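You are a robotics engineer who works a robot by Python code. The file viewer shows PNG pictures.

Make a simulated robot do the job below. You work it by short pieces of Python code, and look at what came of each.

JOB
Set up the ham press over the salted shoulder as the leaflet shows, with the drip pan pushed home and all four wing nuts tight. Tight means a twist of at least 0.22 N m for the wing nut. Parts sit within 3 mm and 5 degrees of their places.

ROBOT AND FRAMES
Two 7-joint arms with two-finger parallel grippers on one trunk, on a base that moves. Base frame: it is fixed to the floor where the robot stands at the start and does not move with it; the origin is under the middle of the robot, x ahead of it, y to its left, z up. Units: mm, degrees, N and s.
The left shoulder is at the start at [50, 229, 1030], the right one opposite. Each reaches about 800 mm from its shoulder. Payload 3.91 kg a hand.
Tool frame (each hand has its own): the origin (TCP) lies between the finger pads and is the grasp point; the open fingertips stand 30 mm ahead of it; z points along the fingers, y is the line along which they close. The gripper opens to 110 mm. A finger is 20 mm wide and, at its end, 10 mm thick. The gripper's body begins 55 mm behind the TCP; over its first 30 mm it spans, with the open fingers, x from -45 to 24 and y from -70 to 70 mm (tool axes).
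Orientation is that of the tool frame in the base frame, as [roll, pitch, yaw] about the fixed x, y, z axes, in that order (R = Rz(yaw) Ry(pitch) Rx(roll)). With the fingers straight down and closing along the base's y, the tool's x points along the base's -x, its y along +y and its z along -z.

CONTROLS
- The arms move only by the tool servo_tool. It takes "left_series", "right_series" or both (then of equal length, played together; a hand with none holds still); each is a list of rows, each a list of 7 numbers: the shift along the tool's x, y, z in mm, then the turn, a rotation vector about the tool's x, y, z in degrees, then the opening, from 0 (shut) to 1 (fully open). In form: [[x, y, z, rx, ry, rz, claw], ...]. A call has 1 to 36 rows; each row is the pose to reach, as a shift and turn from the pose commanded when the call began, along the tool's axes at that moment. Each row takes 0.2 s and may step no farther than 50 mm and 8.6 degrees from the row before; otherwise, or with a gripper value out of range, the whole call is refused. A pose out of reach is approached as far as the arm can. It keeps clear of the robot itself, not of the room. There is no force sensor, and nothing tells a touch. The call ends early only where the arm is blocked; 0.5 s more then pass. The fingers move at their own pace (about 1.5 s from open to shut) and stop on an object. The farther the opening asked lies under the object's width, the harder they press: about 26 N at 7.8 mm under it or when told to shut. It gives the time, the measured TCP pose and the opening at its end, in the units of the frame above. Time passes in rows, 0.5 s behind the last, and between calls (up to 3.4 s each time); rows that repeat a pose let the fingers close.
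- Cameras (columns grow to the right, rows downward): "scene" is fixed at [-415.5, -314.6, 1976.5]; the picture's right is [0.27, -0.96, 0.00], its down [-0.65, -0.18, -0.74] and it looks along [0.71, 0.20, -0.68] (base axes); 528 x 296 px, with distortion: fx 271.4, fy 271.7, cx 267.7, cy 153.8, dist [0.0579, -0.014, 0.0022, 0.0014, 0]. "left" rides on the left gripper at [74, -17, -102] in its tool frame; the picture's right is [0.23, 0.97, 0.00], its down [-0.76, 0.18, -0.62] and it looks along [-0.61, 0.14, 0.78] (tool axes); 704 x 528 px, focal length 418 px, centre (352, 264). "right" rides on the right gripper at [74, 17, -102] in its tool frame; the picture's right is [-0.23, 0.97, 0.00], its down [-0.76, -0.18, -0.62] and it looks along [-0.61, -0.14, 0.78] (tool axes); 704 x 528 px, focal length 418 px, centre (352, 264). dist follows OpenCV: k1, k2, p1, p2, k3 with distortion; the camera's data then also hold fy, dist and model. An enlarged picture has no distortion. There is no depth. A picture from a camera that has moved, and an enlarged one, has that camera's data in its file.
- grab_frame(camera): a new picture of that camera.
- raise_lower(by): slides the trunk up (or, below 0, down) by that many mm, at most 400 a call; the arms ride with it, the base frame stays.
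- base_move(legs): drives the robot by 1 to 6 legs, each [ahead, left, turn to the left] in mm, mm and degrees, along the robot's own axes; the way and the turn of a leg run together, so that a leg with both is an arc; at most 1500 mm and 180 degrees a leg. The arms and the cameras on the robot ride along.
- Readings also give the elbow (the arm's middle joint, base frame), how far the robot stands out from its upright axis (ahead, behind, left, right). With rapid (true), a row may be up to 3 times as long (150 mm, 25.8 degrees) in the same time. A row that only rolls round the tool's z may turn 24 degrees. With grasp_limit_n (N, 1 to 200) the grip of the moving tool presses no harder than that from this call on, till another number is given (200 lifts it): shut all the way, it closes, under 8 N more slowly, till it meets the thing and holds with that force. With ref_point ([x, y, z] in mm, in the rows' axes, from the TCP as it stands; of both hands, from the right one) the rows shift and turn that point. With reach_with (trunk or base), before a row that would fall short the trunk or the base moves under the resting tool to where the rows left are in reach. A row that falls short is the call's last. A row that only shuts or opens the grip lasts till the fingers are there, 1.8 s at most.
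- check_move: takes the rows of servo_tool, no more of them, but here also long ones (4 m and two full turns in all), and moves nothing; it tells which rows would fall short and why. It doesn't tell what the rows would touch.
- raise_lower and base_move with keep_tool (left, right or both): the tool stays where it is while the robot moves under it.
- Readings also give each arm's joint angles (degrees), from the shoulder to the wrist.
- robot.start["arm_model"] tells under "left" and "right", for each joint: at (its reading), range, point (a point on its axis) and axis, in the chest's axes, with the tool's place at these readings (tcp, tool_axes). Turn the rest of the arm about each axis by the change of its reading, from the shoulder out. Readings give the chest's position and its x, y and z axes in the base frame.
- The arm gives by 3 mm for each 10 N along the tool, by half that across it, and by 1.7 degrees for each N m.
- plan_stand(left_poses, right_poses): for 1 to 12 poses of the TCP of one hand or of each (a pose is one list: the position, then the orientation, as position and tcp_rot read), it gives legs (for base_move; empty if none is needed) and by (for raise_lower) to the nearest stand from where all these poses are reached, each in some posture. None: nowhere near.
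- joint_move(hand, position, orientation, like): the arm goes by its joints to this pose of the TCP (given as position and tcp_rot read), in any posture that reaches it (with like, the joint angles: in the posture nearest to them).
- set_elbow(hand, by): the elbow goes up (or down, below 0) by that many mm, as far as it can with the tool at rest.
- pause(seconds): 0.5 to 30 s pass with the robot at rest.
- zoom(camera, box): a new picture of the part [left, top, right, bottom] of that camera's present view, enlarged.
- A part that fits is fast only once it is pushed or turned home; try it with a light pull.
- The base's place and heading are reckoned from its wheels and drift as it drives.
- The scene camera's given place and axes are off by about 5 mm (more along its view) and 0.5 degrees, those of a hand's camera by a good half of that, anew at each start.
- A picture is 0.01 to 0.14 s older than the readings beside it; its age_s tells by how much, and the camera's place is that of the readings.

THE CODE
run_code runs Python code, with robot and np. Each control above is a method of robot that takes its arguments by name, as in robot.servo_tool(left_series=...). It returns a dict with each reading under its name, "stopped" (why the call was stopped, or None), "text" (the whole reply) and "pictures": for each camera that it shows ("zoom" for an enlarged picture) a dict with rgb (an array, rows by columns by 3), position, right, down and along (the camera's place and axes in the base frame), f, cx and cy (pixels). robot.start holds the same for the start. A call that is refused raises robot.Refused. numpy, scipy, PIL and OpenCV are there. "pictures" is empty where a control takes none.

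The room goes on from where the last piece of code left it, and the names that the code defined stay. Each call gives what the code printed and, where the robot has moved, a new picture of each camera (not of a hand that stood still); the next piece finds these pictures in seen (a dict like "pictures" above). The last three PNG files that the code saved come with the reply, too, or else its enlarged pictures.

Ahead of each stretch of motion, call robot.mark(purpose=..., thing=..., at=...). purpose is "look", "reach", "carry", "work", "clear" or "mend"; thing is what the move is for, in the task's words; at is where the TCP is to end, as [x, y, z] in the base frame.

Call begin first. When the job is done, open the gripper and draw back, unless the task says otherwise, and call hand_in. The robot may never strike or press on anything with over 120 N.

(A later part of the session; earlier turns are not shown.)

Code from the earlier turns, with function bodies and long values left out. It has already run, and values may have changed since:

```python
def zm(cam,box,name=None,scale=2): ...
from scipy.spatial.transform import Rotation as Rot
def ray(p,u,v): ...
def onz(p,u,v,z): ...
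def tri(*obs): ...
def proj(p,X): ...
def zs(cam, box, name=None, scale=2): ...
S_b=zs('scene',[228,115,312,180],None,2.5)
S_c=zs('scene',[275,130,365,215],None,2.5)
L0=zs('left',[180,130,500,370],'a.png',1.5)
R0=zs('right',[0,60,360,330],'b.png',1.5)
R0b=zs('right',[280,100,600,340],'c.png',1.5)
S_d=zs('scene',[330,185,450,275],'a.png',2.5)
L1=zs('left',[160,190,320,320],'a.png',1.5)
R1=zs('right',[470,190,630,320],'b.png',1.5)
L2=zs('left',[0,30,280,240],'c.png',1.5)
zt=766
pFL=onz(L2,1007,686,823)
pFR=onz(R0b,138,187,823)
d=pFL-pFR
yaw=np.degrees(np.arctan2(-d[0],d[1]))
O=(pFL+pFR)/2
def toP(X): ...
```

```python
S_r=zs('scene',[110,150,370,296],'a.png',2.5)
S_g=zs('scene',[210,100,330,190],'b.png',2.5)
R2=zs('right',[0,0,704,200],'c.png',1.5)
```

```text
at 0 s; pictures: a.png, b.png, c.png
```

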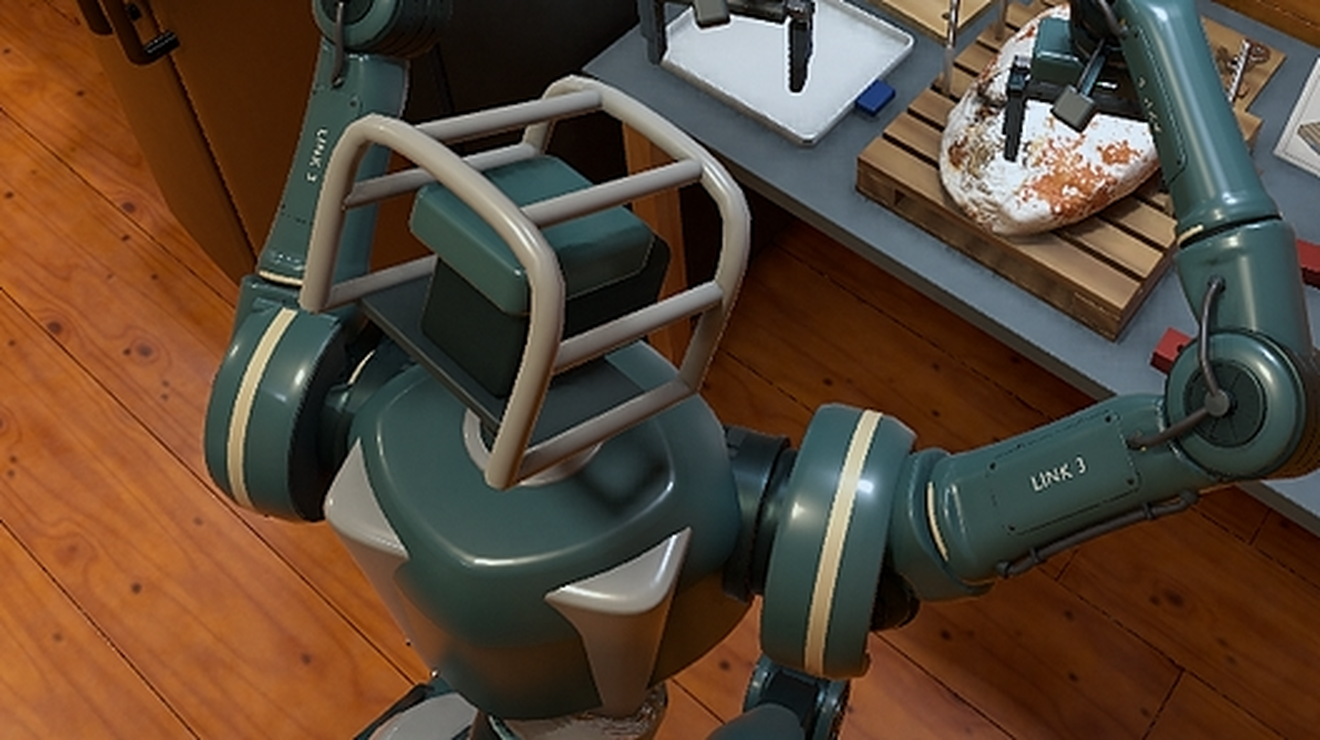

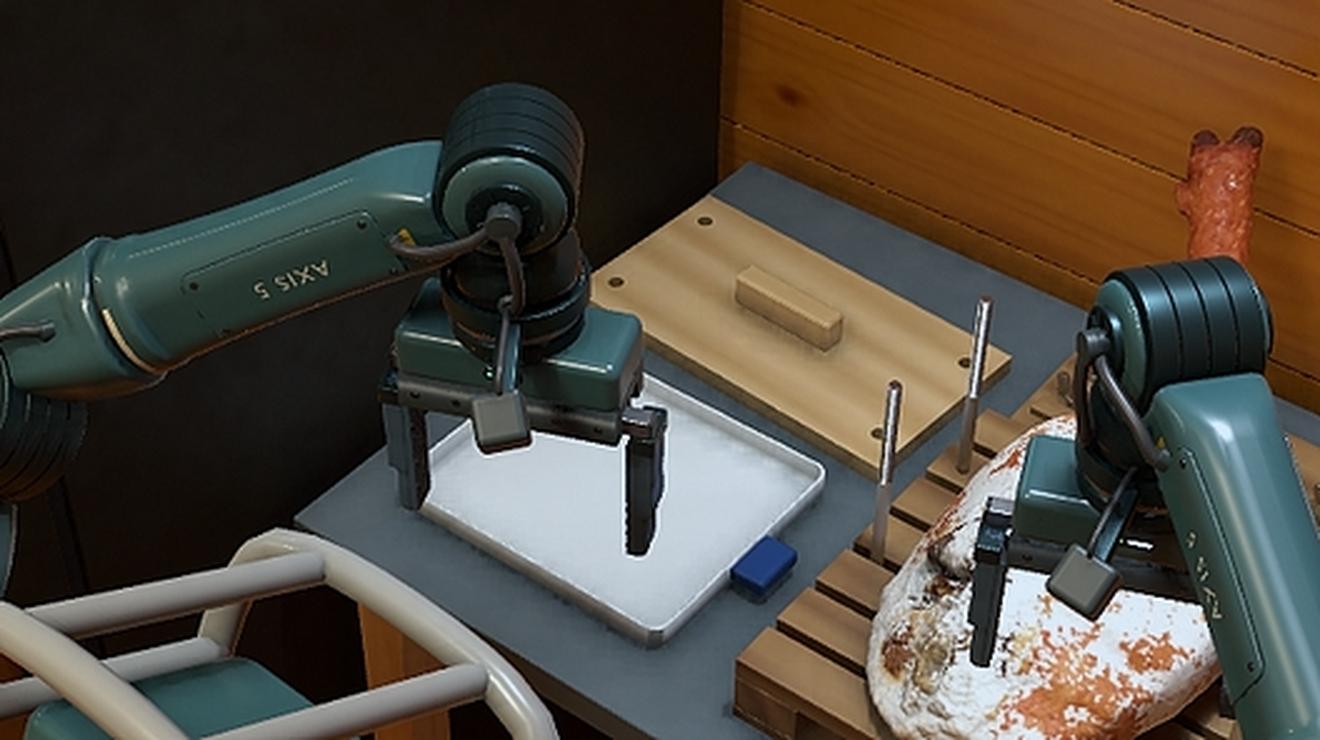

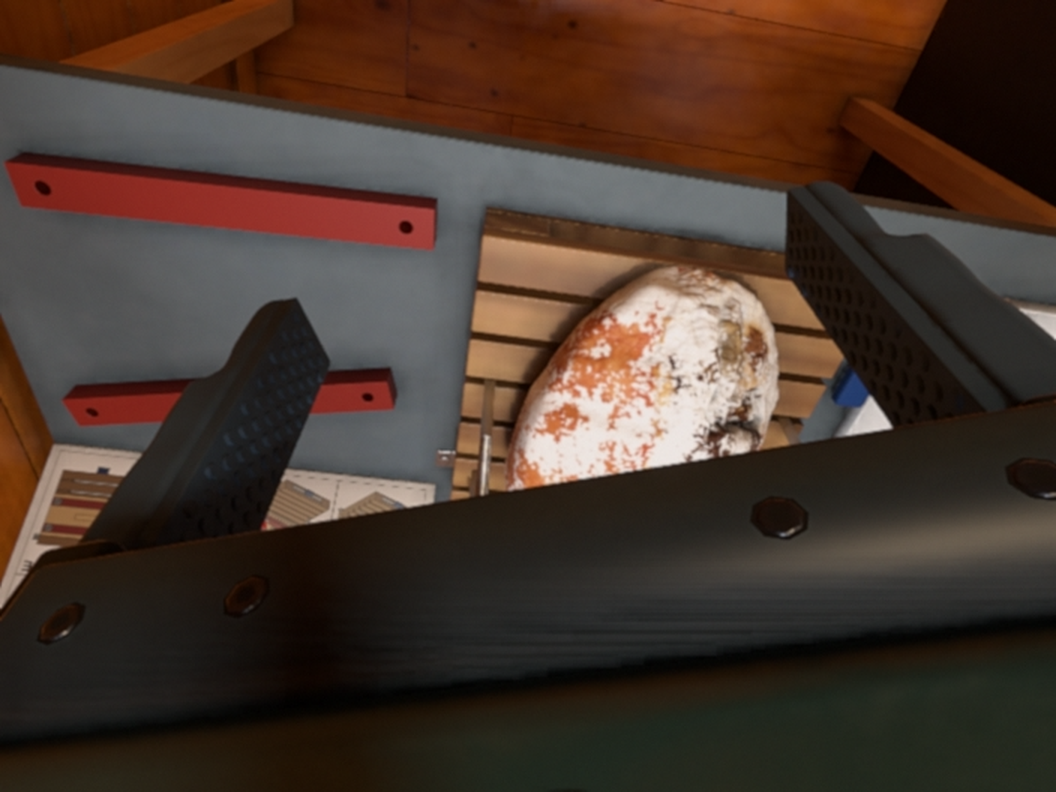

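```python
PL=robot.start['pictures']['left'];PR=robot.start['pictures']['right'];PS=robot.start['pictures']['scene']
for n,X in [('fridge c',onz(PL,497,68,0)),('fridge c2',onz(PL,473,82,0)),('fridge side',onz(PL,375,200,0)),('leg L',onz(PL,402,122,0)),('leg L r',onz(PR,568,68,0)),('leg R',onz(PR,195,10,0)),('fridge r',onz(PR,600,62,0)),('fridge r',onz(PR,630,2,0)),('wallR',onz(R2,240,88,0)),('wallR',onz(R2,230,60,0))]:
    print(n,X,toP(X))
AM=robot.start['arm_model']
def fk(hand,q,full=False):
    m=AM[hand];R=np.eye(3);t=np.zeros(3);pts=[];axs=[]
    for i in range(7):
        a=np.array(m['axis'][i]);a=a/np.linalg.norm(a);p=np.array(m['point'][i])
        pts.append(R@p+t);axs.append(R@a)
        Ri=Rot.from_rotvec(a*np.radians(q[i]-m['at'][i])).as_matrix()
        t=R@(p-Ri@p)+t;R=R@Ri
    P=R@np.array(m['tcp'])+t;Rt=R@np.array(m['tool_axes']).T
    return (P,Rt,np.array(pts),np.array(axs)) if full else (P,Rt)
print(fk('left',[0]*7,True)); print(fk('right',[0]*7,True))
r=robot.check_move(left_series=[[-100,100,200,0,0,20,1]])
print(r)
def fromP(X): return Rot.from_euler('z',yaw,degrees=True).apply(np.array(X,float))+O
r=robot.plan_stand(left_poses=[list(fromP([116,227,798]))+[180,0,180+yaw],list(fromP([-281,0,805]))+[180,0,90+yaw]])
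print(r)
```

```text
fridge c [483.7 427.8   0. ] [-293.9  606.6    0. ]
fridge c2 [535.2 375.7   0. ] [-226.3  578.3    0. ]
fridge side [983.2 197.3   0. ] [255.9 585.6   0. ]
leg L [695.9 207.3   0. ] [-13.2 484.6   0. ]
leg L r [706.  213.8   0. ] [ -6.4 494.4   0. ]
leg R [ 333.9 -756.1    0. ] [  22.4 -544.     0. ]
fridge r [710.  300.4   0. ] [-35.9 575.9   0. ]
fridge r [574.9 357.3   0. ] [-182.5  576.6    0. ]
wallR [ 420.  -905.6    0. ] [ 159.4 -649.     0. ]
wallR [ 373.2 -899.6    0. ] [ 113.7 -661.5    0. ]
(array([  49.9,  228.9, -800. ]), array([[-1.,  0., -0.],
       [ 0.,  1., -0.],
       [ 0., -0., -1.]]), array([[  50. ,  164.6,    0. ],
       [  50. ,  229. ,    0. ],
       [  50. ,  229. ,  -93. ],
       [  70. ,  228.9, -310. ],
       [  50. ,  228.9, -406. ],
       [  49.9,  229. , -610. ],
       [  49.9,  228.9, -665. ]]), array([[ 0., -1.,  0.],
       [ 1.,  0.,  0.],
       [-0.,  0.,  1.],
       [-0., -1.,  0.],
       [ 0.,  0.,  1.],
       [-0., -1.,  0.],
       [ 0.,  0.,  1.]]))
(array([  50., -229., -800.]), array([[-1., -0.,  0.],
       [-0.,  1., -0.],
       [-0., -0., -1.]]), array([[  50. , -164.6,    0. ],
       [  50. , -229. ,    0. ],
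       [  50. , -229. ,  -93. ],
       [  70. , -229. , -310. ],
       [  50. , -229. , -406. ],
       [  50. , -229. , -610. ],
       [  49.9, -229. , -665. ]]), array([[ 0., -1.,  0.],
       [-1.,  0., -0.],
       [ 0.,  0., -1.],
       [ 0., -1., -0.],
       [ 0., -0., -1.],
       [ 0., -1.,  0.],
       [ 0., -0., -1.]]))
{'stopped': None, 'text': 'every row is in reach', 'every row is in reach': '', 'pictures': {}}
{'stopped': None, 'text': 'legs: [[75.0, 75.0, 0.0], [0.0, 0.0, -60.0]]\nby: 0.0', 'legs': [[75.0, 75.0, 0.0], [0.0, 0.0, -60.0]], 'by': 0.0, 'pictures': {}}
at 0 s; pictures: scene
```

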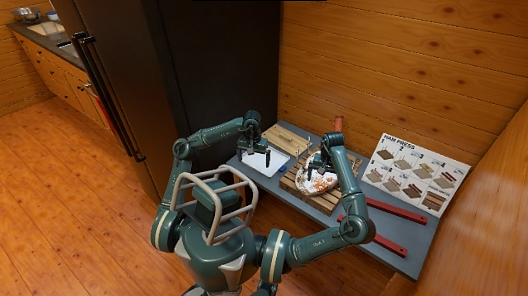

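```python
def Rz(a): return Rot.from_euler('z',a,degrees=True).as_matrix()
def Ry(a): return Rot.from_euler('y',a,degrees=True).as_matrix()
def Rx(a): return Rot.from_euler('x',a,degrees=True).as_matrix()
RD=np.array([[-1.,0,0],[0,1,0],[0,0,-1]])
def rpy(R): return Rot.from_matrix(R).as_euler('xyz',degrees=True)
def ik(hand,P,R,q0,n=60):
    q=np.array(q0,float);rg=np.array(AM[hand]['range'])
    for it in range(n):
        p,Rt,pts,axs=fk(hand,q,True)
        e=np.r_[(P-p)/200,Rot.from_matrix(R@Rt.T).as_rotvec()]
        if np.linalg.norm(e)<1e-4: break
        J=np.r_[np.cross(axs,p-pts).T/200,axs.T]
        W=np.ones(7)
        for k in range(3):
            Jw=J*W;dq=np.degrees(W*(Jw.T@np.linalg.solve(Jw@Jw.T+1e-4*np.eye(6),e)))
            bad=((q+dq>rg[:,1])&(q>=rg[:,1]-1e-6))|((q+dq<rg[:,0])&(q<=rg[:,0]+1e-6))
            if not bad.any():break
            W[bad]=0
        dq*=min(1,15/np.abs(dq).max())
        q=np.clip(q+dq,rg[:,0],rg[:,1])
    p,Rt,pts,axs=fk(hand,q,True)
    return q,np.linalg.norm(P-p),np.degrees(np.linalg.norm(Rot.from_matrix(R@Rt.T).as_rotvec())),pts[3]
def simP(hand,stand,zc,q0,poses,N=12,verbose=True):
    # stand (xP,yP,headingP); poses in P frame
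    C=np.array([stand[0],stand[1],zc]);Rc=Rz(stand[2]);q=np.array(q0,float)
    p,R=fk(hand,q)
    for (P,Rp) in poses:
        P1=Rc.T@(np.array(P,float)-C);R1=Rc.T@Rp;rv=Rot.from_matrix(R1@R.T).as_rotvec();w=0
        for s in np.linspace(0,1,N+1)[1:]:
            q,e,ea,el=ik(hand,p+(P1-p)*s,Rot.from_rotvec(rv*s).as_matrix()@R,q);w=max(w,e,ea)
        p,R=P1,R1
        if verbose: print(np.array(P),q.round(0),'err %.1f'%w,'elbow',(Rc@el+C).round(0))
    return q
qL=robot.start['left_joint angles'];qR=robot.start['right_joint angles']
for st in [(-576,26,-20),(-545,40,-15),(-545,60,-25)]:
    print(st)
    simP('left',st,1030,qL,[([60,227,950],RD),([116,227,800],RD),([-150,200,812],Rz(-10)@RD),([-300,60,812],Rz(-60)@RD),([-290,0,812],Rz(-90)@RD),([-80,0,808],Rz(-90)@RD),([-170,0,808],Rz(-90)@RD)])
```

```text
(-576, 26, -20)
[ 60 227 950] [ 106.   54.  -96.   70.  -84.  100. -144.] err 0.0 elbow [-190.  384. 1084.]
[116 227 800] [  90.   45.  -99.   51.  -85.   83. -155.] err 0.0 elbow [-161.  337. 1025.]
[-150  200  812] [  95.   77. -101.  128.  -93.   84. -119.] err 0.0 elbow [-267.  475. 1033.]
[-300   60  812] [  88.   42.  -95.  144.  -96.   87. -118.] err 1.1 elbow [-156.  323. 1018.]
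[-290    0  812] [  89.   31.  -95.  134.  -95.   87. -147.] err 0.0 elbow [-142.  261. 1021.]
[-80   0 808] [ 115.   52. -122.  106.  -89.   77. -172.] err 145.9 elbow [-192.  378. 1107.]
[-170    0  808] [  95.   37. -102.  115.  -90.   80. -172.] err 145.4 elbow [-149.  295. 1050.]
(-545, 40, -15)
[ 60 227 950] [ 106.   49.  -96.   74.  -81.   99. -139.] err 0.0 elbow [-176.  406. 1089.]
[116 227 800] [  90.   40.  -99.   57.  -85.   83. -149.] err 0.0 elbow [-149.  364. 1027.]
[-150  200  812] [  95.   68. -102.  130.  -93.   83. -113.] err 0.0 elbow [-237.  486. 1038.]
[-300   60  812] [  93.   29. -100.  142.  -95.   83. -112.] err 0.0 elbow [-132.  307. 1040.]
[-290    0  812] [  93.   19.  -98.  131.  -93.   83. -143.] err 0.0 elbow [-127.  249. 1042.]
[-80   0 808] [ 111.   43. -118.  104.  -86.   76. -172.] err 145.4 elbow [-168.  383. 1106.]
[-170    0  808] [ 103.   25. -110.  114.  -85.   72. -169.] err 133.0 elbow [-134.  284. 1088.]
(-545, 60, -25)
[ 60 227 950] [ 108.   64.  -96.   85.  -83.  102. -133.] err 0.0 elbow [-155.  428. 1077.]
[116 227 800] [  92.   57. -101.   71.  -86.   82. -142.] err 0.0 elbow [-130.  395. 1032.]
[-150  200  812] [  95.   81. -102.  137.  -95.   85. -108.] err 0.0 elbow [-213.  492. 1032.]
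[-300   60  812] [  56.   30.  -69.  144. -104.  115. -109.] err 9.7 elbow [-131.  272.  882.]
[-290    0  812] [  61.   22.  -72.  135. -106.  112. -140.] err 3.8 elbow [-125.  226.  893.]
[-80   0 808] [  86.   43.  -91.  107.  -97.   88. -172.] err 38.2 elbow [-102.  322. 1014.]
[-170    0  808] [  94.   36. -101.  120.  -91.   81. -162.] err 40.3 elbow [ -95.  287. 1045.]
at 0 s; pictures: none, as the robot has not moved
```

```python
from scipy.interpolate import CubicSpline, PchipInterpolator
ST={k:v for k,v in robot.start.items()}
def meas(h,r=None):
    r=r or ST
    return np.array(r[h+'_position'],float),Rot.from_euler('xyz',r[h+'_tcp_rot'],degrees=True).as_matrix()
CMD={h:meas(h) for h in ('left','right')}
GR={'left':1.0,'right':1.0}
def upd(r,show=True):
    for k,v in r.items():
        if k!='pictures': ST[k]=v
    if show:
        if r.get('stopped'): print('STOPPED',r['stopped'])
        for h in ('left','right'):
            if h+'_position' in r:
                p,R=meas(h)
                print(h,'P',toP(p),'rpyP',rpy(Rz(-yaw)@R@RD.T),'grip',ST[h+'_grip_width'],'q',np.round(ST[h+'_joint angles']),'elbP',toP(ST[h+'_elbow']).round(0),'cmd-meas',Rz(-yaw)@(CMD[h][0]-p))
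    return r
def resync():
    for h in ('left','right'): CMD[h]=meas(h)
robot.mark(purpose='reach',thing='drip pan',at=[float(v) for v in fromP([116,227,800])])
r=robot.base_move(legs=[[0,0,-40]]);upd(r,False);resync();upd(r)
print(r['text'])
```

```text
left P [-252.1 -109.5 1194. ] rpyP [  0.1   0.  -17.5] grip 110.1 q [ 133.    2.  -80.   66.  -52.  115. -103.] elbP [-249.  155. 1246.] cmd-meas [0. 0. 0.]
right P [-349.3 -394.3 1174.1] rpyP [  0.1   0.  -17.5] grip 110.1 q [  -7.  132.   39.   91.  -44.  111. -152.] elbP [-621. -432. 1246.] cmd-meas [0. 0. 0.]
clock: 2.1
left_position: [247.3, -249.5, 1194.0]
left_tcp_rot: [179.9, 0.0, 139.9]
left_grip_width: 110.1
left_joint angles: [133.2, 2.5, -79.6, 66.1, -51.8, 115.2, -103.4]
left_elbow: [352.1, -6.7, 1246.1]
right_position: [48.2, -475.2, 1174.1]
right_tcp_rot: [179.9, 0.0, 139.9]
right_grip_width: 110.1
right_joint angles: [-7.1, 132.5, 39.1, 91.0, -43.6, 110.7, -152.0]
right_elbow: [-217.4, -405.8, 1246.3]
trunk travel left (down, up): [-250.0, 253.0]
robot x, y, heading: [0.9, 0.0, -39.8]
stands out: [396.0, 295.0, 295.0, 523.0]
chest position: [-0.6, -1.0, 1029.9]
chest axes: [[0.765, -0.6441, 0.0002], [0.6441, 0.765, 0.0004], [-0.0004, -0.0002, 1.0]]
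at 2 s; pictures: scene, right, left
```

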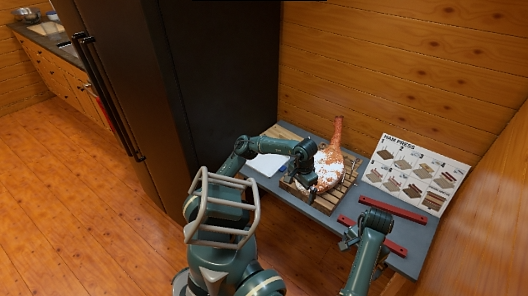

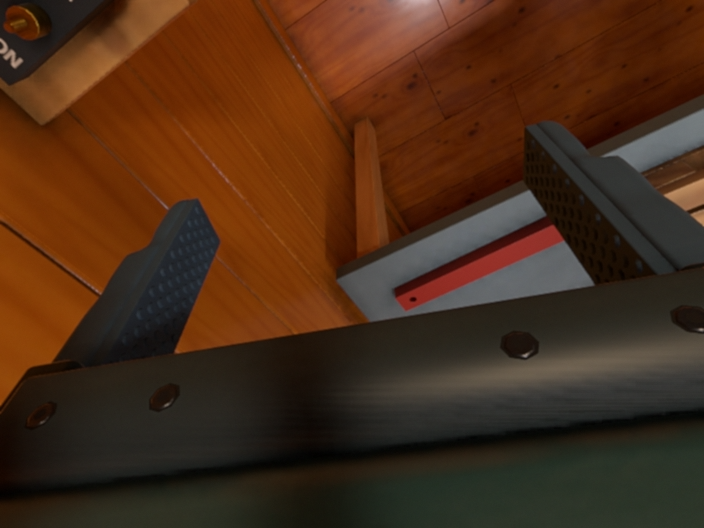

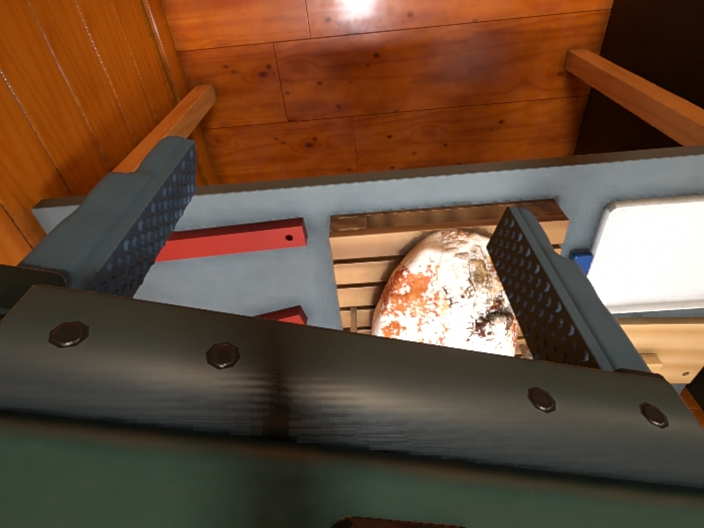

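```python
for uv in [(25,22),(42,124),(190,0)]:
    o,d=ray(seen['right'],*uv);oP=toP(o);dP=Rz(-yaw)@d
    print('panel',oP+dP*(-640-oP[1])/dP[1])
S_t=zs('scene',[305,115,375,185],'a.png',2.5)
L3=zs('left',[270,170,470,320],'b.png',1.5)
L4=zs('left',[500,170,700,320],'c.png',1.5)
```

```text
panel [-509.4 -640.   846.2]
panel [-437.9 -640.   931.9]
panel [-476.5 -640.   433.1]
at 2 s; pictures: a.png, b.png, c.png
```

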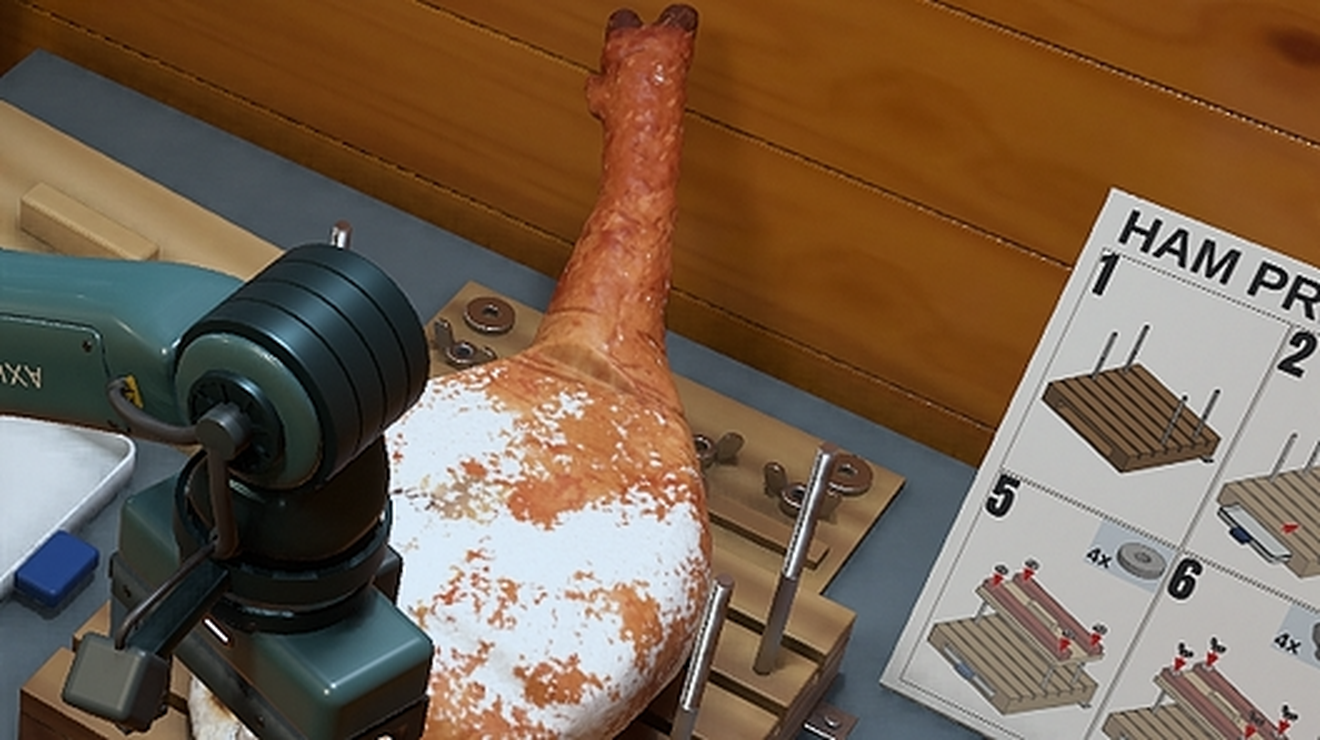

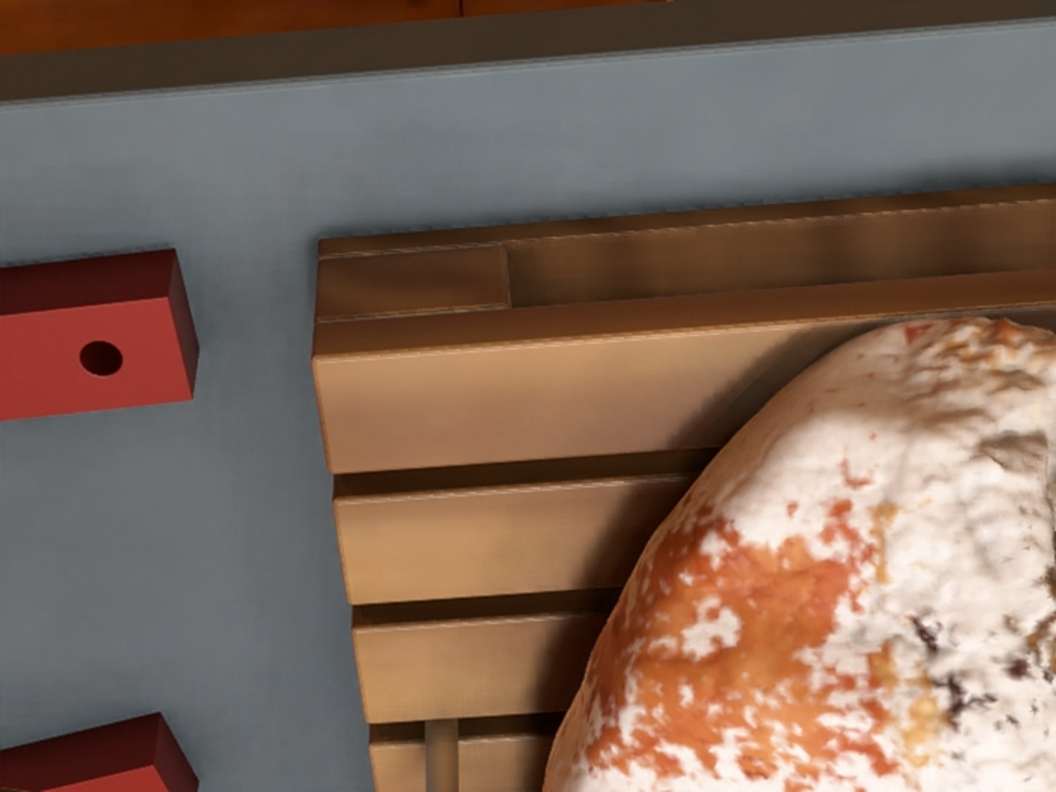

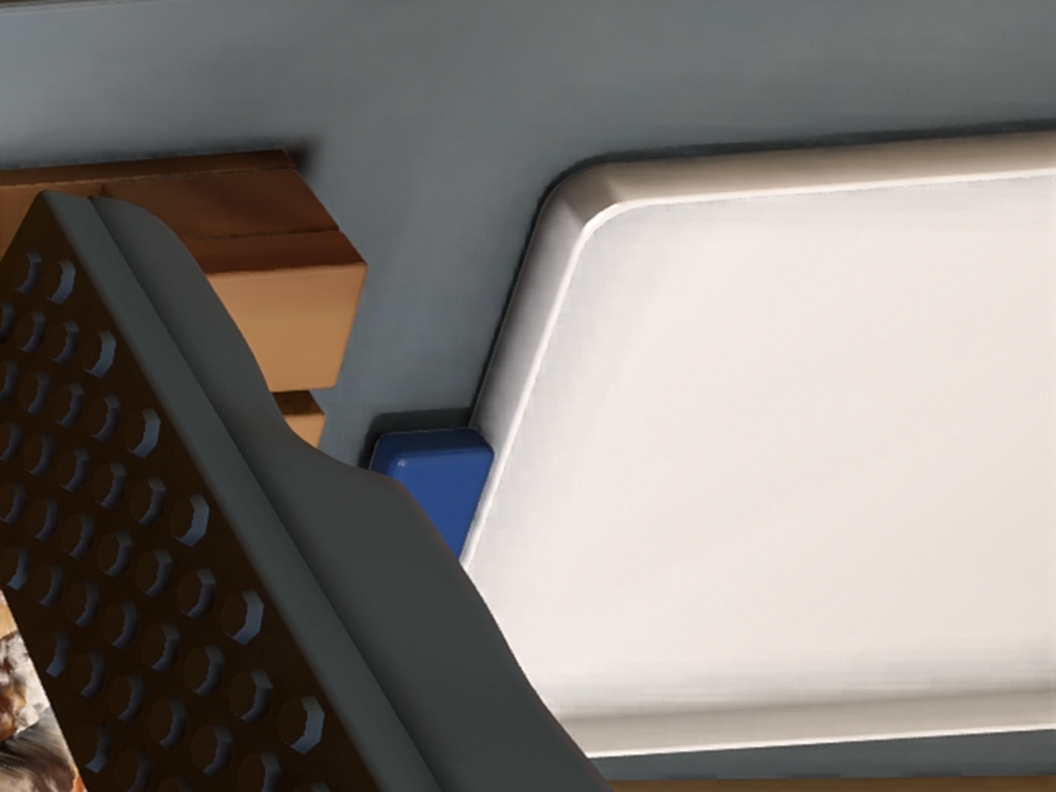

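```python
print('FR top',toP(onz(L3,314,357,823)),'FL top',toP(onz(L4,367,265,823)))
print('tri FR top',toP(tri((L3,314,357),(R0b,138,187))[0]),'tri FL top',toP(tri((L4,367,265),(L2,1007,686))[0]))
print('tri FR bot',toP(tri((L3,320,239),(L2,85,62))[0]),'tri FL bot',toP(tri((L4,286,149),(L2,1033,607))[0]))
def onxP(p,u,v,x):
    o,d=ray(p,u,v);oP=toP(o);dP=Rz(-yaw)@d;return oP+dP*(x-oP[0])/dP[0]
def onyP(p,u,v,y):
    o,d=ray(p,u,v);oP=toP(o);dP=Rz(-yaw)@d;return oP+dP*(y-oP[1])/dP[1]
x0=toP(onz(L3,314,357,823))[0]
for uv in [(320,239),(320,257),(506,246),(510,307),(316,320),(314,357)]: print(uv,onxP(L3,*uv,x0))
print('tab',toP(onz(L4,492,455,786)),toP(onz(L4,400,465,786)),'pan',toP(onz(L4,620,207,786)),toP(onz(L4,1056,170,786)),toP(onz(L4,590,755,786)),toP(onz(L4,1056,730,786)),toP(onz(L4,585,235,786)))
print('bar hole',toP(onz(L3,101,358,791)),toP(tri((L3,101,358),(R0,794,268))[0]))
_=zs('right',[0,0,260,195],'a.png',1.2)
_=zs('scene',[380,200,528,296],'b.png',2)
```

```text
FR top [  -0.1 -160.9  823. ] FL top [ -3.8 161.6 823. ]
tri FR top [   3.2 -162.5  817.2] tri FL top [  0.8 164.2 818.9]
tri FR bot [   4.  -162.2  762. ] tri FL bot [ -0.1 164.9 761.9]
(320, 239) [  -0.1 -161.6  765.2]
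(320, 257) [  -0.1 -161.2  774.6]
(506, 246) [  -0.1 -109.5  775.2]
(510, 307) [  -0.1 -109.2  805.5]
(316, 320) [  -0.1 -161.   805.8]
(314, 357) [  -0.1 -160.9  823. ]
tab [ 91.1 235.1 786. ] [ 92.8 209.4 786. ] pan [  8.  245.6 786. ] [  5.2 356.9 786. ] [220. 302. 786.] [219.9 448.7 786. ] [ 16.3 238.9 786. ]
bar hole [  17.8 -223.8  791. ] [  21.2 -226.1  785.3]
at 2 s; pictures: a.png, b.png
```

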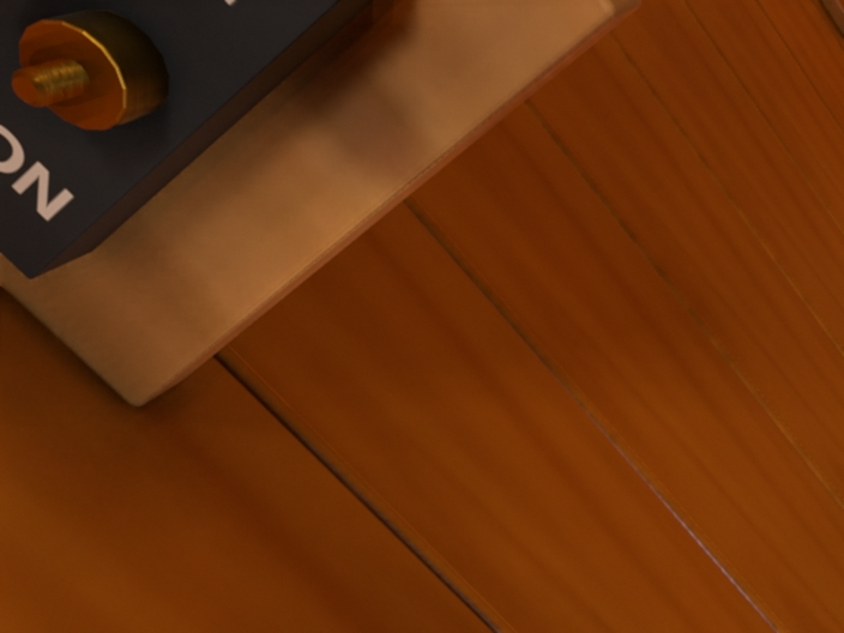

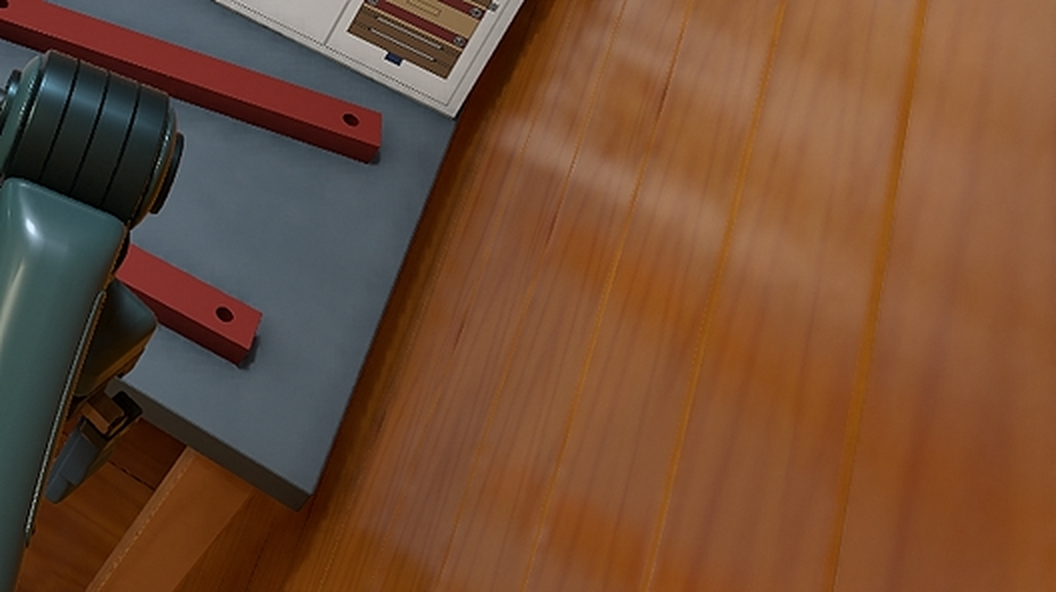

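```python
def W(P,Rp): return fromP(P),Rz(yaw)@Rp
def Pm(h):
    p,R=meas(h);return toP(p),Rz(-yaw)@R
def Pc(h):
    p,R=CMD[h];return toP(p),Rz(-yaw)@R
def dense(h,wps,v=40,w=8.0,start=None,g0=None,ease=True,nmin=1,lin=False):
    """wps: list of (P pos, P rot, grip). returns list of (world pos, world rot, grip) at row rate"""
    p0,R0_=start or CMD[h]
    ps=[p0];Rs=[R0_];gs=[GR[h] if g0 is None else g0]
    for P,Rp,g in wps:
        p,R=W(P,Rp);ps.append(p);Rs.append(R);gs.append(gs[-1] if g is None else g)
    rvs=[Rot.from_matrix(Rs[i+1]@Rs[i].T).as_rotvec() for i in range(len(wps))]
    seg=[max(np.linalg.norm(ps[i+1]-ps[i])/v,np.degrees(np.linalg.norm(rvs[i]))/w,1e-3) for i in range(len(wps))]
    T=np.r_[0,np.cumsum(seg)]
    psP=np.array([toP(p) for p in ps])
    if len(wps)>1 and not lin: fp=PchipInterpolator(T,psP,axis=0)
    else: fp=lambda t:np.array([np.interp(t,T,psP[:,k]) for k in range(3)])
    def at(t):
        i=min(np.searchsorted(T,t,side='right')-1,len(wps)-1);s=(t-T[i])/seg[i]
        return fromP(fp(t)),Rot.from_rotvec(rvs[i]*s).as_matrix()@Rs[i],gs[i]+(gs[i+1]-gs[i])*s
    tt=np.linspace(0,T[-1],400);A=[at(t) for t in tt]
    c=np.r_[0,np.cumsum([max(np.linalg.norm(A[i+1][0]-A[i][0])/v,np.degrees(Rot.from_matrix(A[i+1][1]@A[i][1].T).magnitude())/w,1e-9) for i in range(399)])]
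    L=c[-1];n=max(nmin,1)
    while True:
        wt=np.ones(n)
        if ease and n>=3:
            wt[0]=0.5;wt[-1]=0.35
            if n>=6: wt[1]=0.85;wt[-2]=0.7
        if wt.sum()>=L: break
        n+=1
    cs=np.cumsum(wt)/wt.sum()*L
    return [at(min(np.interp(x,c,tt),T[-1])) for x in cs]
def torows(h,seq):
    p0,R0_=CMD[h]
    return [[float(x) for x in np.r_[R0_.T@(p-p0),np.degrees(Rot.from_matrix(R0_.T@R).as_rotvec()),np.clip(g,0,1)]] for p,R,g in seq]
def play(left=None,right=None,check=False,show=True,**kw):
    seqs={h:list(s) for h,s in (('left',left),('right',right)) if s}
    n=max(len(s) for s in seqs.values())
    for h in seqs: seqs[h]+= [seqs[h][-1]]*(n-len(seqs[h]))
    if check:
        if n>36:
            idx=np.unique(np.linspace(0,n-1,36).round().astype(int));seqs={h:[s[i] for i in idx] for h,s in seqs.items()}
        r=robot.check_move(**{h+'_series':torows(h,s) for h,s in seqs.items()});print(n,'rows:',r['text']);return r
    for a in range(0,n,36):
        r=robot.servo_tool(**{h+'_series':torows(h,s[a:a+36]) for h,s in seqs.items()},**kw)
        for h,s in seqs.items():
            p,R,g=s[a:a+36][-1];CMD[h]=(p,R);GR[h]=float(g)
        upd(r,False)
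        if r.get('stopped'):
            print('STOPPED',r['stopped']);print(r['text']);break
    if show:
        for h in seqs: report(h)
    return r
def report(h):
    p,R=meas(h)
    print(h,'P',toP(p),'rpyP',rpy(Rz(-yaw)@R@RD.T),'grip',ST[h+'_grip_width'],'q',np.round(ST[h+'_joint angles']),'elbP',toP(ST[h+'_elbow']).round(0),'cmd-meas',Rz(-yaw)@(CMD[h][0]-p),np.degrees(Rz(-yaw)@Rot.from_matrix(CMD[h][1]@R.T).as_rotvec()).round(2),'chest z',ST['chest position'][2])
def hold(h,g,n=1): return [(CMD[h][0],CMD[h][1],g)]*n
def stand():
    c=toP(ST['chest position']);ax=np.array(ST['chest axes'][0]);return (c[0],c[1],np.degrees(np.arctan2(ax[1],ax[0]))-yaw),c[2]
def simseq(h,seq,every=4,q0=None):
    (sx,sy,sh),zc=stand();C=np.array([sx,sy,zc]);Rc=Rz(sh);q=np.array(ST[h+'_joint angles'] if q0 is None else q0,float)
    for i,(p,R,g) in enumerate(seq):
        q,e,ea,el=ik(h,Rc.T@(toP(p)-C),Rc.T@Rz(-yaw)@R,q)
        if i%every==every-1 or i==len(seq)-1 or e>1 or ea>1: print(i,toP(p).round(0),q.round(0),'err %.1f %.1f'%(e,ea),'elbow',(Rc@el+C).round(0))
    return q
print(stand())
sq=dense('left',[([-110,60,1110],Rz(50)@RD,0.9),([40,205,1000],Rz(120)@RD,0.7),([114,228,880],Rz(180)@RD,0.55)])
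simseq('left',sq);_=play(left=sq,check=True)
```

```text
((np.float64(-576.3756620651238), np.float64(24.785794723919157), np.float64(-17.518747011113156)), np.float64(1029.9))
3 [-198.  -41. 1164.] [132.  18. -86.  79. -52. 112. -84.] err 0.0 0.0 elbow [-224.  233. 1232.]
7 [-132.   36. 1124.] [131.  32. -95.  86. -56. 109. -65.] err 0.0 0.0 elbow [-217.  304. 1208.]
11 [ -63.  111. 1080.] [ 129.   42. -104.   85.  -62.  106.  -48.] err 0.0 0.0 elbow [-219.  353. 1181.]
15 [   7.  182. 1031.] [ 125.   47. -111.   76.  -68.  101.  -34.] err 0.0 0.0 elbow [-216.  374. 1155.]
19 [ 59. 213. 976.] [ 119.   45. -116.   65.  -70.   95.  -14.] err 0.0 0.0 elbow [-200.  362. 1135.]
23 [ 99. 226. 914.] [ 111.   41. -119.   53.  -69.   88.   10.] err 0.0 0.0 elbow [-180.  338. 1108.]
26 [114. 228. 880.] [ 106.   38. -120.   47.  -67.   85.   22.] err 0.0 0.0 elbow [-170.  323. 1090.]
27 rows: left hand would fall short: row 24, 25, 26, 27 (row 24: joint 7 at its end (1 is at the shoulder); short by 9.0 mm and 175.0 degrees; another posture of the arm reaches the last pose; with reach_with the robot looks for a place from which the rows are in reach)
at 2 s; pictures: scene
```

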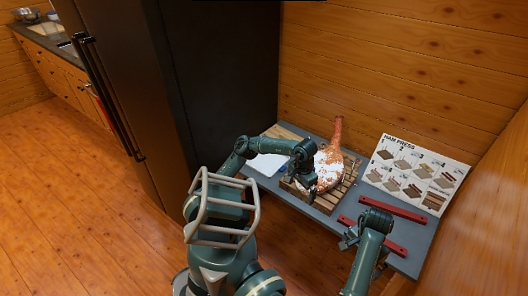

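```python
def torows(h,seq):
    p0,R0_=CMD[h];out=[];prev=np.zeros(3)
    for p,R,g in seq:
        rv=np.degrees(Rot.from_matrix(R0_.T@R).as_rotvec());a=np.linalg.norm(rv)
        if a>1e-6:
            rv=min([rv*(a+k*360)/a for k in (-1,0,1)],key=lambda c:np.linalg.norm(c-prev))
        prev=rv
        out.append([float(x) for x in np.r_[R0_.T@(p-p0),rv,np.clip(g,0,1)]])
    return out
def ok(**k):
    r=play(check=True,**k);return 'every row is in reach' in r['text']
def mark(purpose,thing,P): robot.mark(purpose=purpose,thing=thing,at=[round(float(v),1) for v in fromP(P)])
if ok(left=sq):
    mark('reach','drip pan',[114,228,880])
    r=play(left=sq)
```

```text
27 rows: every row is in reach
left P [113.9 227.7 878.5] rpyP [  0.1   0.1 179.8] grip 60.9 q [ 108.   37. -125.   47.  -63.   83.   21.] elbP [-169.  319. 1098.] cmd-meas [0.1 0.3 1.5] [0.1 0.1 0.2] chest z 1029.5
at 8 s; pictures: scene, left
```

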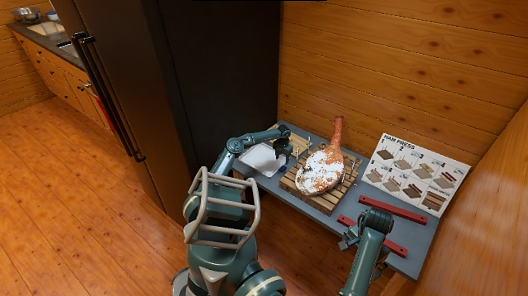

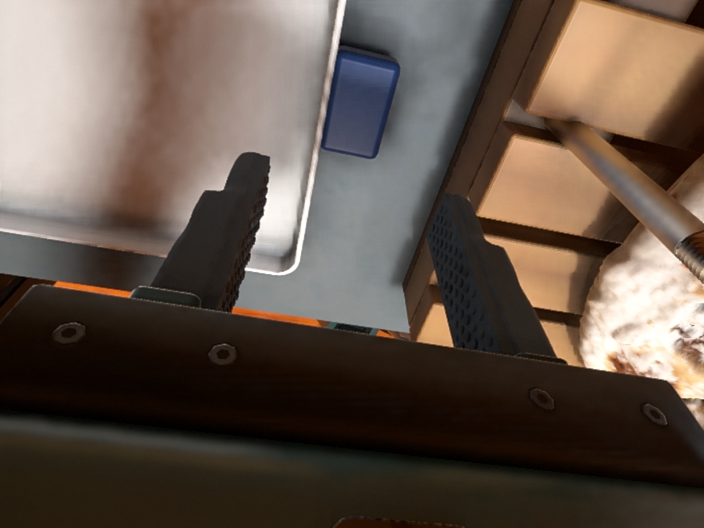

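```python
L5=zs('left',[270,10,470,180],'a.png',1.5)
L5f=seen['left']
S_p1=zs('scene',[285,128,345,178],'b.png',2.5)
S_p2=zs('scene',[318,140,378,200],'c.png',2.5)
```

```text
at 8 s; pictures: a.png, b.png, c.png
```

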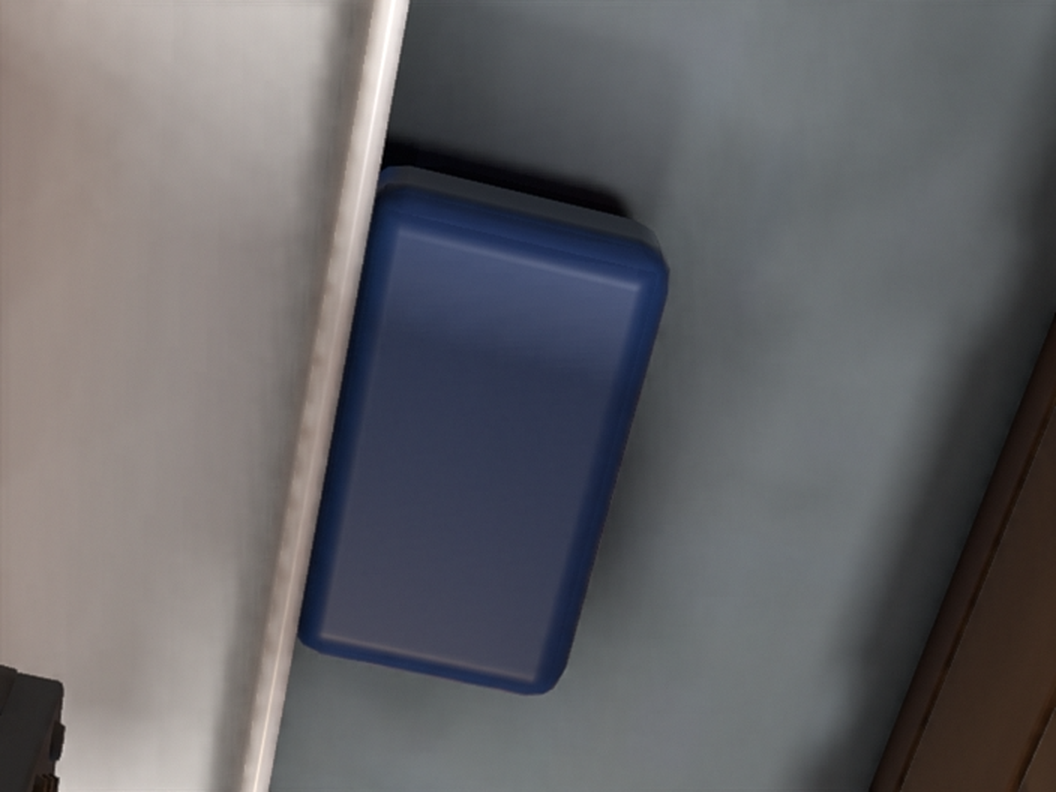

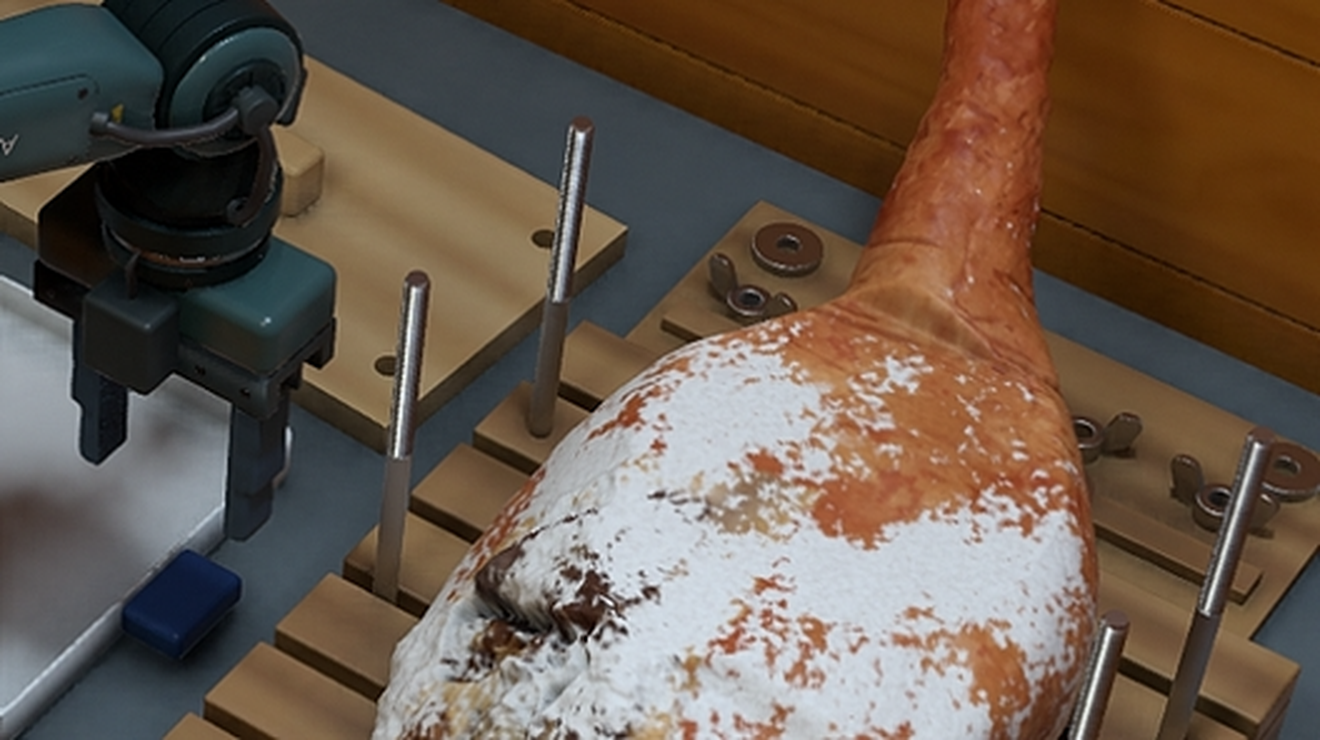

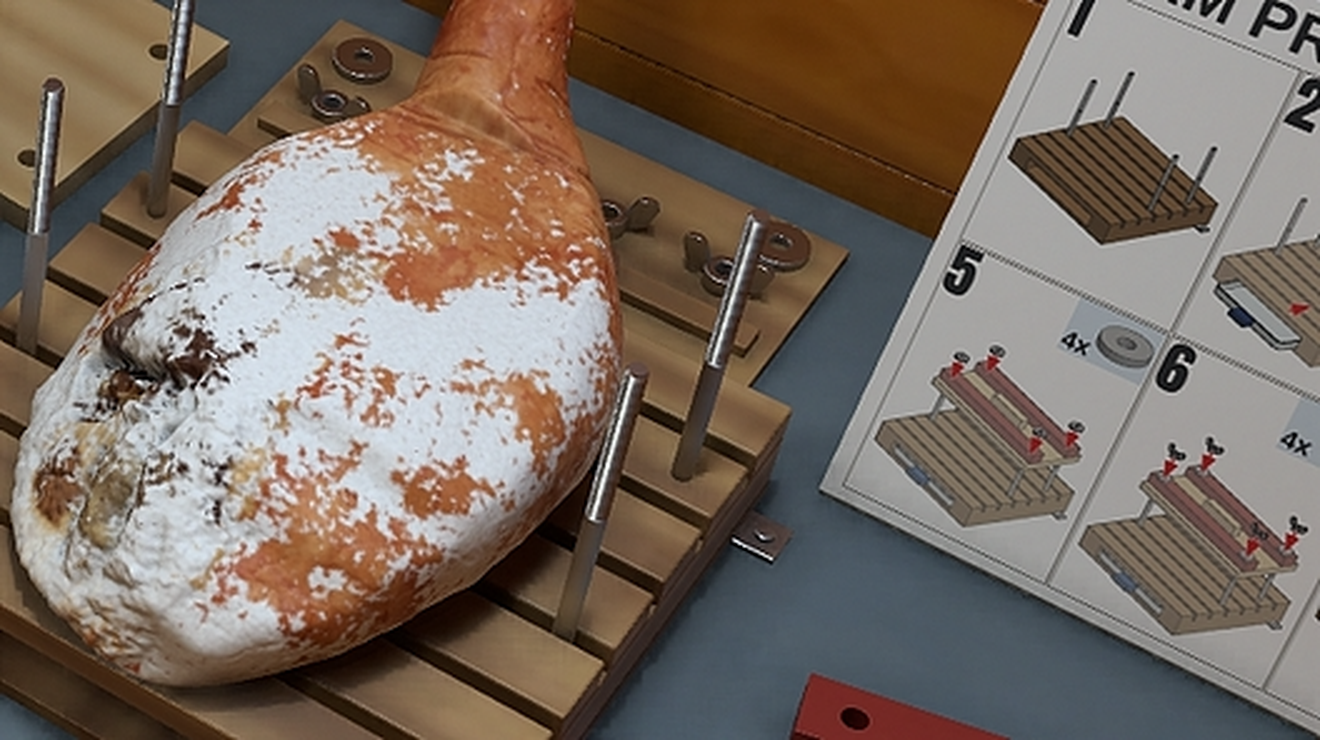

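```python
def triP(*o):
    X,e=tri(*o);return toP(X),e
print(triP((L5,537,680),(L4,400,465)),triP((L5,320,638),(L4,480,455)))
print('pan corner',triP((L5f,292,270),(L4,600,215)))
print('slat corner',triP((L5f,478,215),(L1,437,522)))
for z in (782,785):
    print(z,[toP(onz(L5,u,v,z)) for u,v in [(668,270),(565,670),(385,195),(298,635),(545,694),(320,654),(650,262),(400,200)]])
    print('rim',[toP(onz(L5,u,v,z)) for u,v in [(398,0),(260,790)]],toP(onz(L5f,0,229,z)),toP(onz(L5f,270,273,z)))
print('rod',toP(onz(L5f,560,125,820)))
o,d=ray(S_p1,416,280);print(onxP(S_p1,416,280,155.6),onxP(S_p1,580,125,274.3),onxP(S_p1,400,457,155.6))
```

```text
(array([100.6, 213.6, 777.3]), [1.2, 1.2]) (array([ 99.6, 237.7, 775.7]), [0.8, 0.8])
pan corner (array([ 15.5, 244.2, 778.4]), [1.8, 1.8])
slat corner (array([114.8, 168.3, 839.5]), [6.3, 6.3])
782 [array([146.2, 211.7, 782. ]), array([105. , 210.7, 782. ]), array([146.6, 239.3, 782. ]), array([102.5, 239.6, 782. ]), array([101.9, 212.1, 782. ]), array([100.9, 236.9, 782. ]), array([146.5, 213.5, 782. ]), array([146.5, 237.9, 782. ])]
rim [array([162.2, 241.4, 782. ]), array([ 83.5, 240.5, 782. ])] [ 12.7 409.8 782. ] [ 14.3 255.6 782. ]
785 [array([146.9, 212.1, 785. ]), array([106.3, 211.2, 785. ]), array([147.2, 239.4, 785. ]), array([103.8, 239.7, 785. ]), array([103.2, 212.6, 785. ]), array([102.2, 237. , 785. ]), array([147.2, 214. , 785. ]), array([147.1, 238. , 785. ])]
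rim [array([162.6, 241.5, 785. ]), array([ 85. , 240.6, 785. ])] [ 15.3 407.3 785. ] [ 16.9 255.5 785. ]
rod [148.3 150.6 820. ]
[155.6 148.4 987.7] [274.3 150.5 986. ] [155.6 147.5 896.9]
at 8 s; pictures: none, as the robot has not moved
```

```python
F1=zs('left',[180,135,320,275],'a.png',1.5)
F2=zs('left',[390,170,530,310],'b.png',1.5)
p,R=meas('left')
for nm,F,s in (('F1',F1,-1),('F2',F2,1)):
    for x in (10,-10):
        for z in (30,0):
            print(nm,x,z,proj(F,p+R@np.array([x,s*60.9/2,z])),proj(F,p+R@np.array([x,s*(60.9/2+10),z])))
c=seen['left'];print(R.T@(c['position']-p),[np.round(R.T@c[k],4).tolist() for k in ('right','down','along')])
for h in ('left','right'):
    p,R=meas(h,robot.start);c=robot.start['pictures'][h];print(R.T@(c['position']-p),[np.round(R.T@c[k],4).tolist() for k in ('right','down','along')])
```

```text
F1 10 30 [623.8 110. ] [454.   73.5]
F1 10 0 [527.4 363.7] [322.1 323. ]
F1 -10 30 [591.9 393.8] [435.4 362.9]
F1 -10 0 [498.7 675. ] [312.6 641.6]
F2 10 30 [400.7 119.3] [548.6 151. ]
F2 10 0 [490.  394.2] [664.1 428.7]
F2 -10 30 [297.7 372.4] [435.5 399.6]
F2 -10 0 [361.7 665.9] [521.9 694.7]
[  74.2  -15.9 -103. ] [[0.2276, 0.9737, 0.0009], [-0.7597, 0.1783, -0.6253], [-0.6091, 0.1416, 0.7804]]
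[  73.7  -18.8 -101.7] [[0.2262, 0.9741, -0.0004], [-0.762, 0.1767, -0.623], [-0.6068, 0.1413, 0.7823]]
[  74.    15.9 -102.4] [[-0.227, 0.9739, 0.0001], [-0.7609, -0.1773, -0.6242], [-0.6079, -0.1418, 0.7813]]
at 8 s; pictures: a.png, b.png
```

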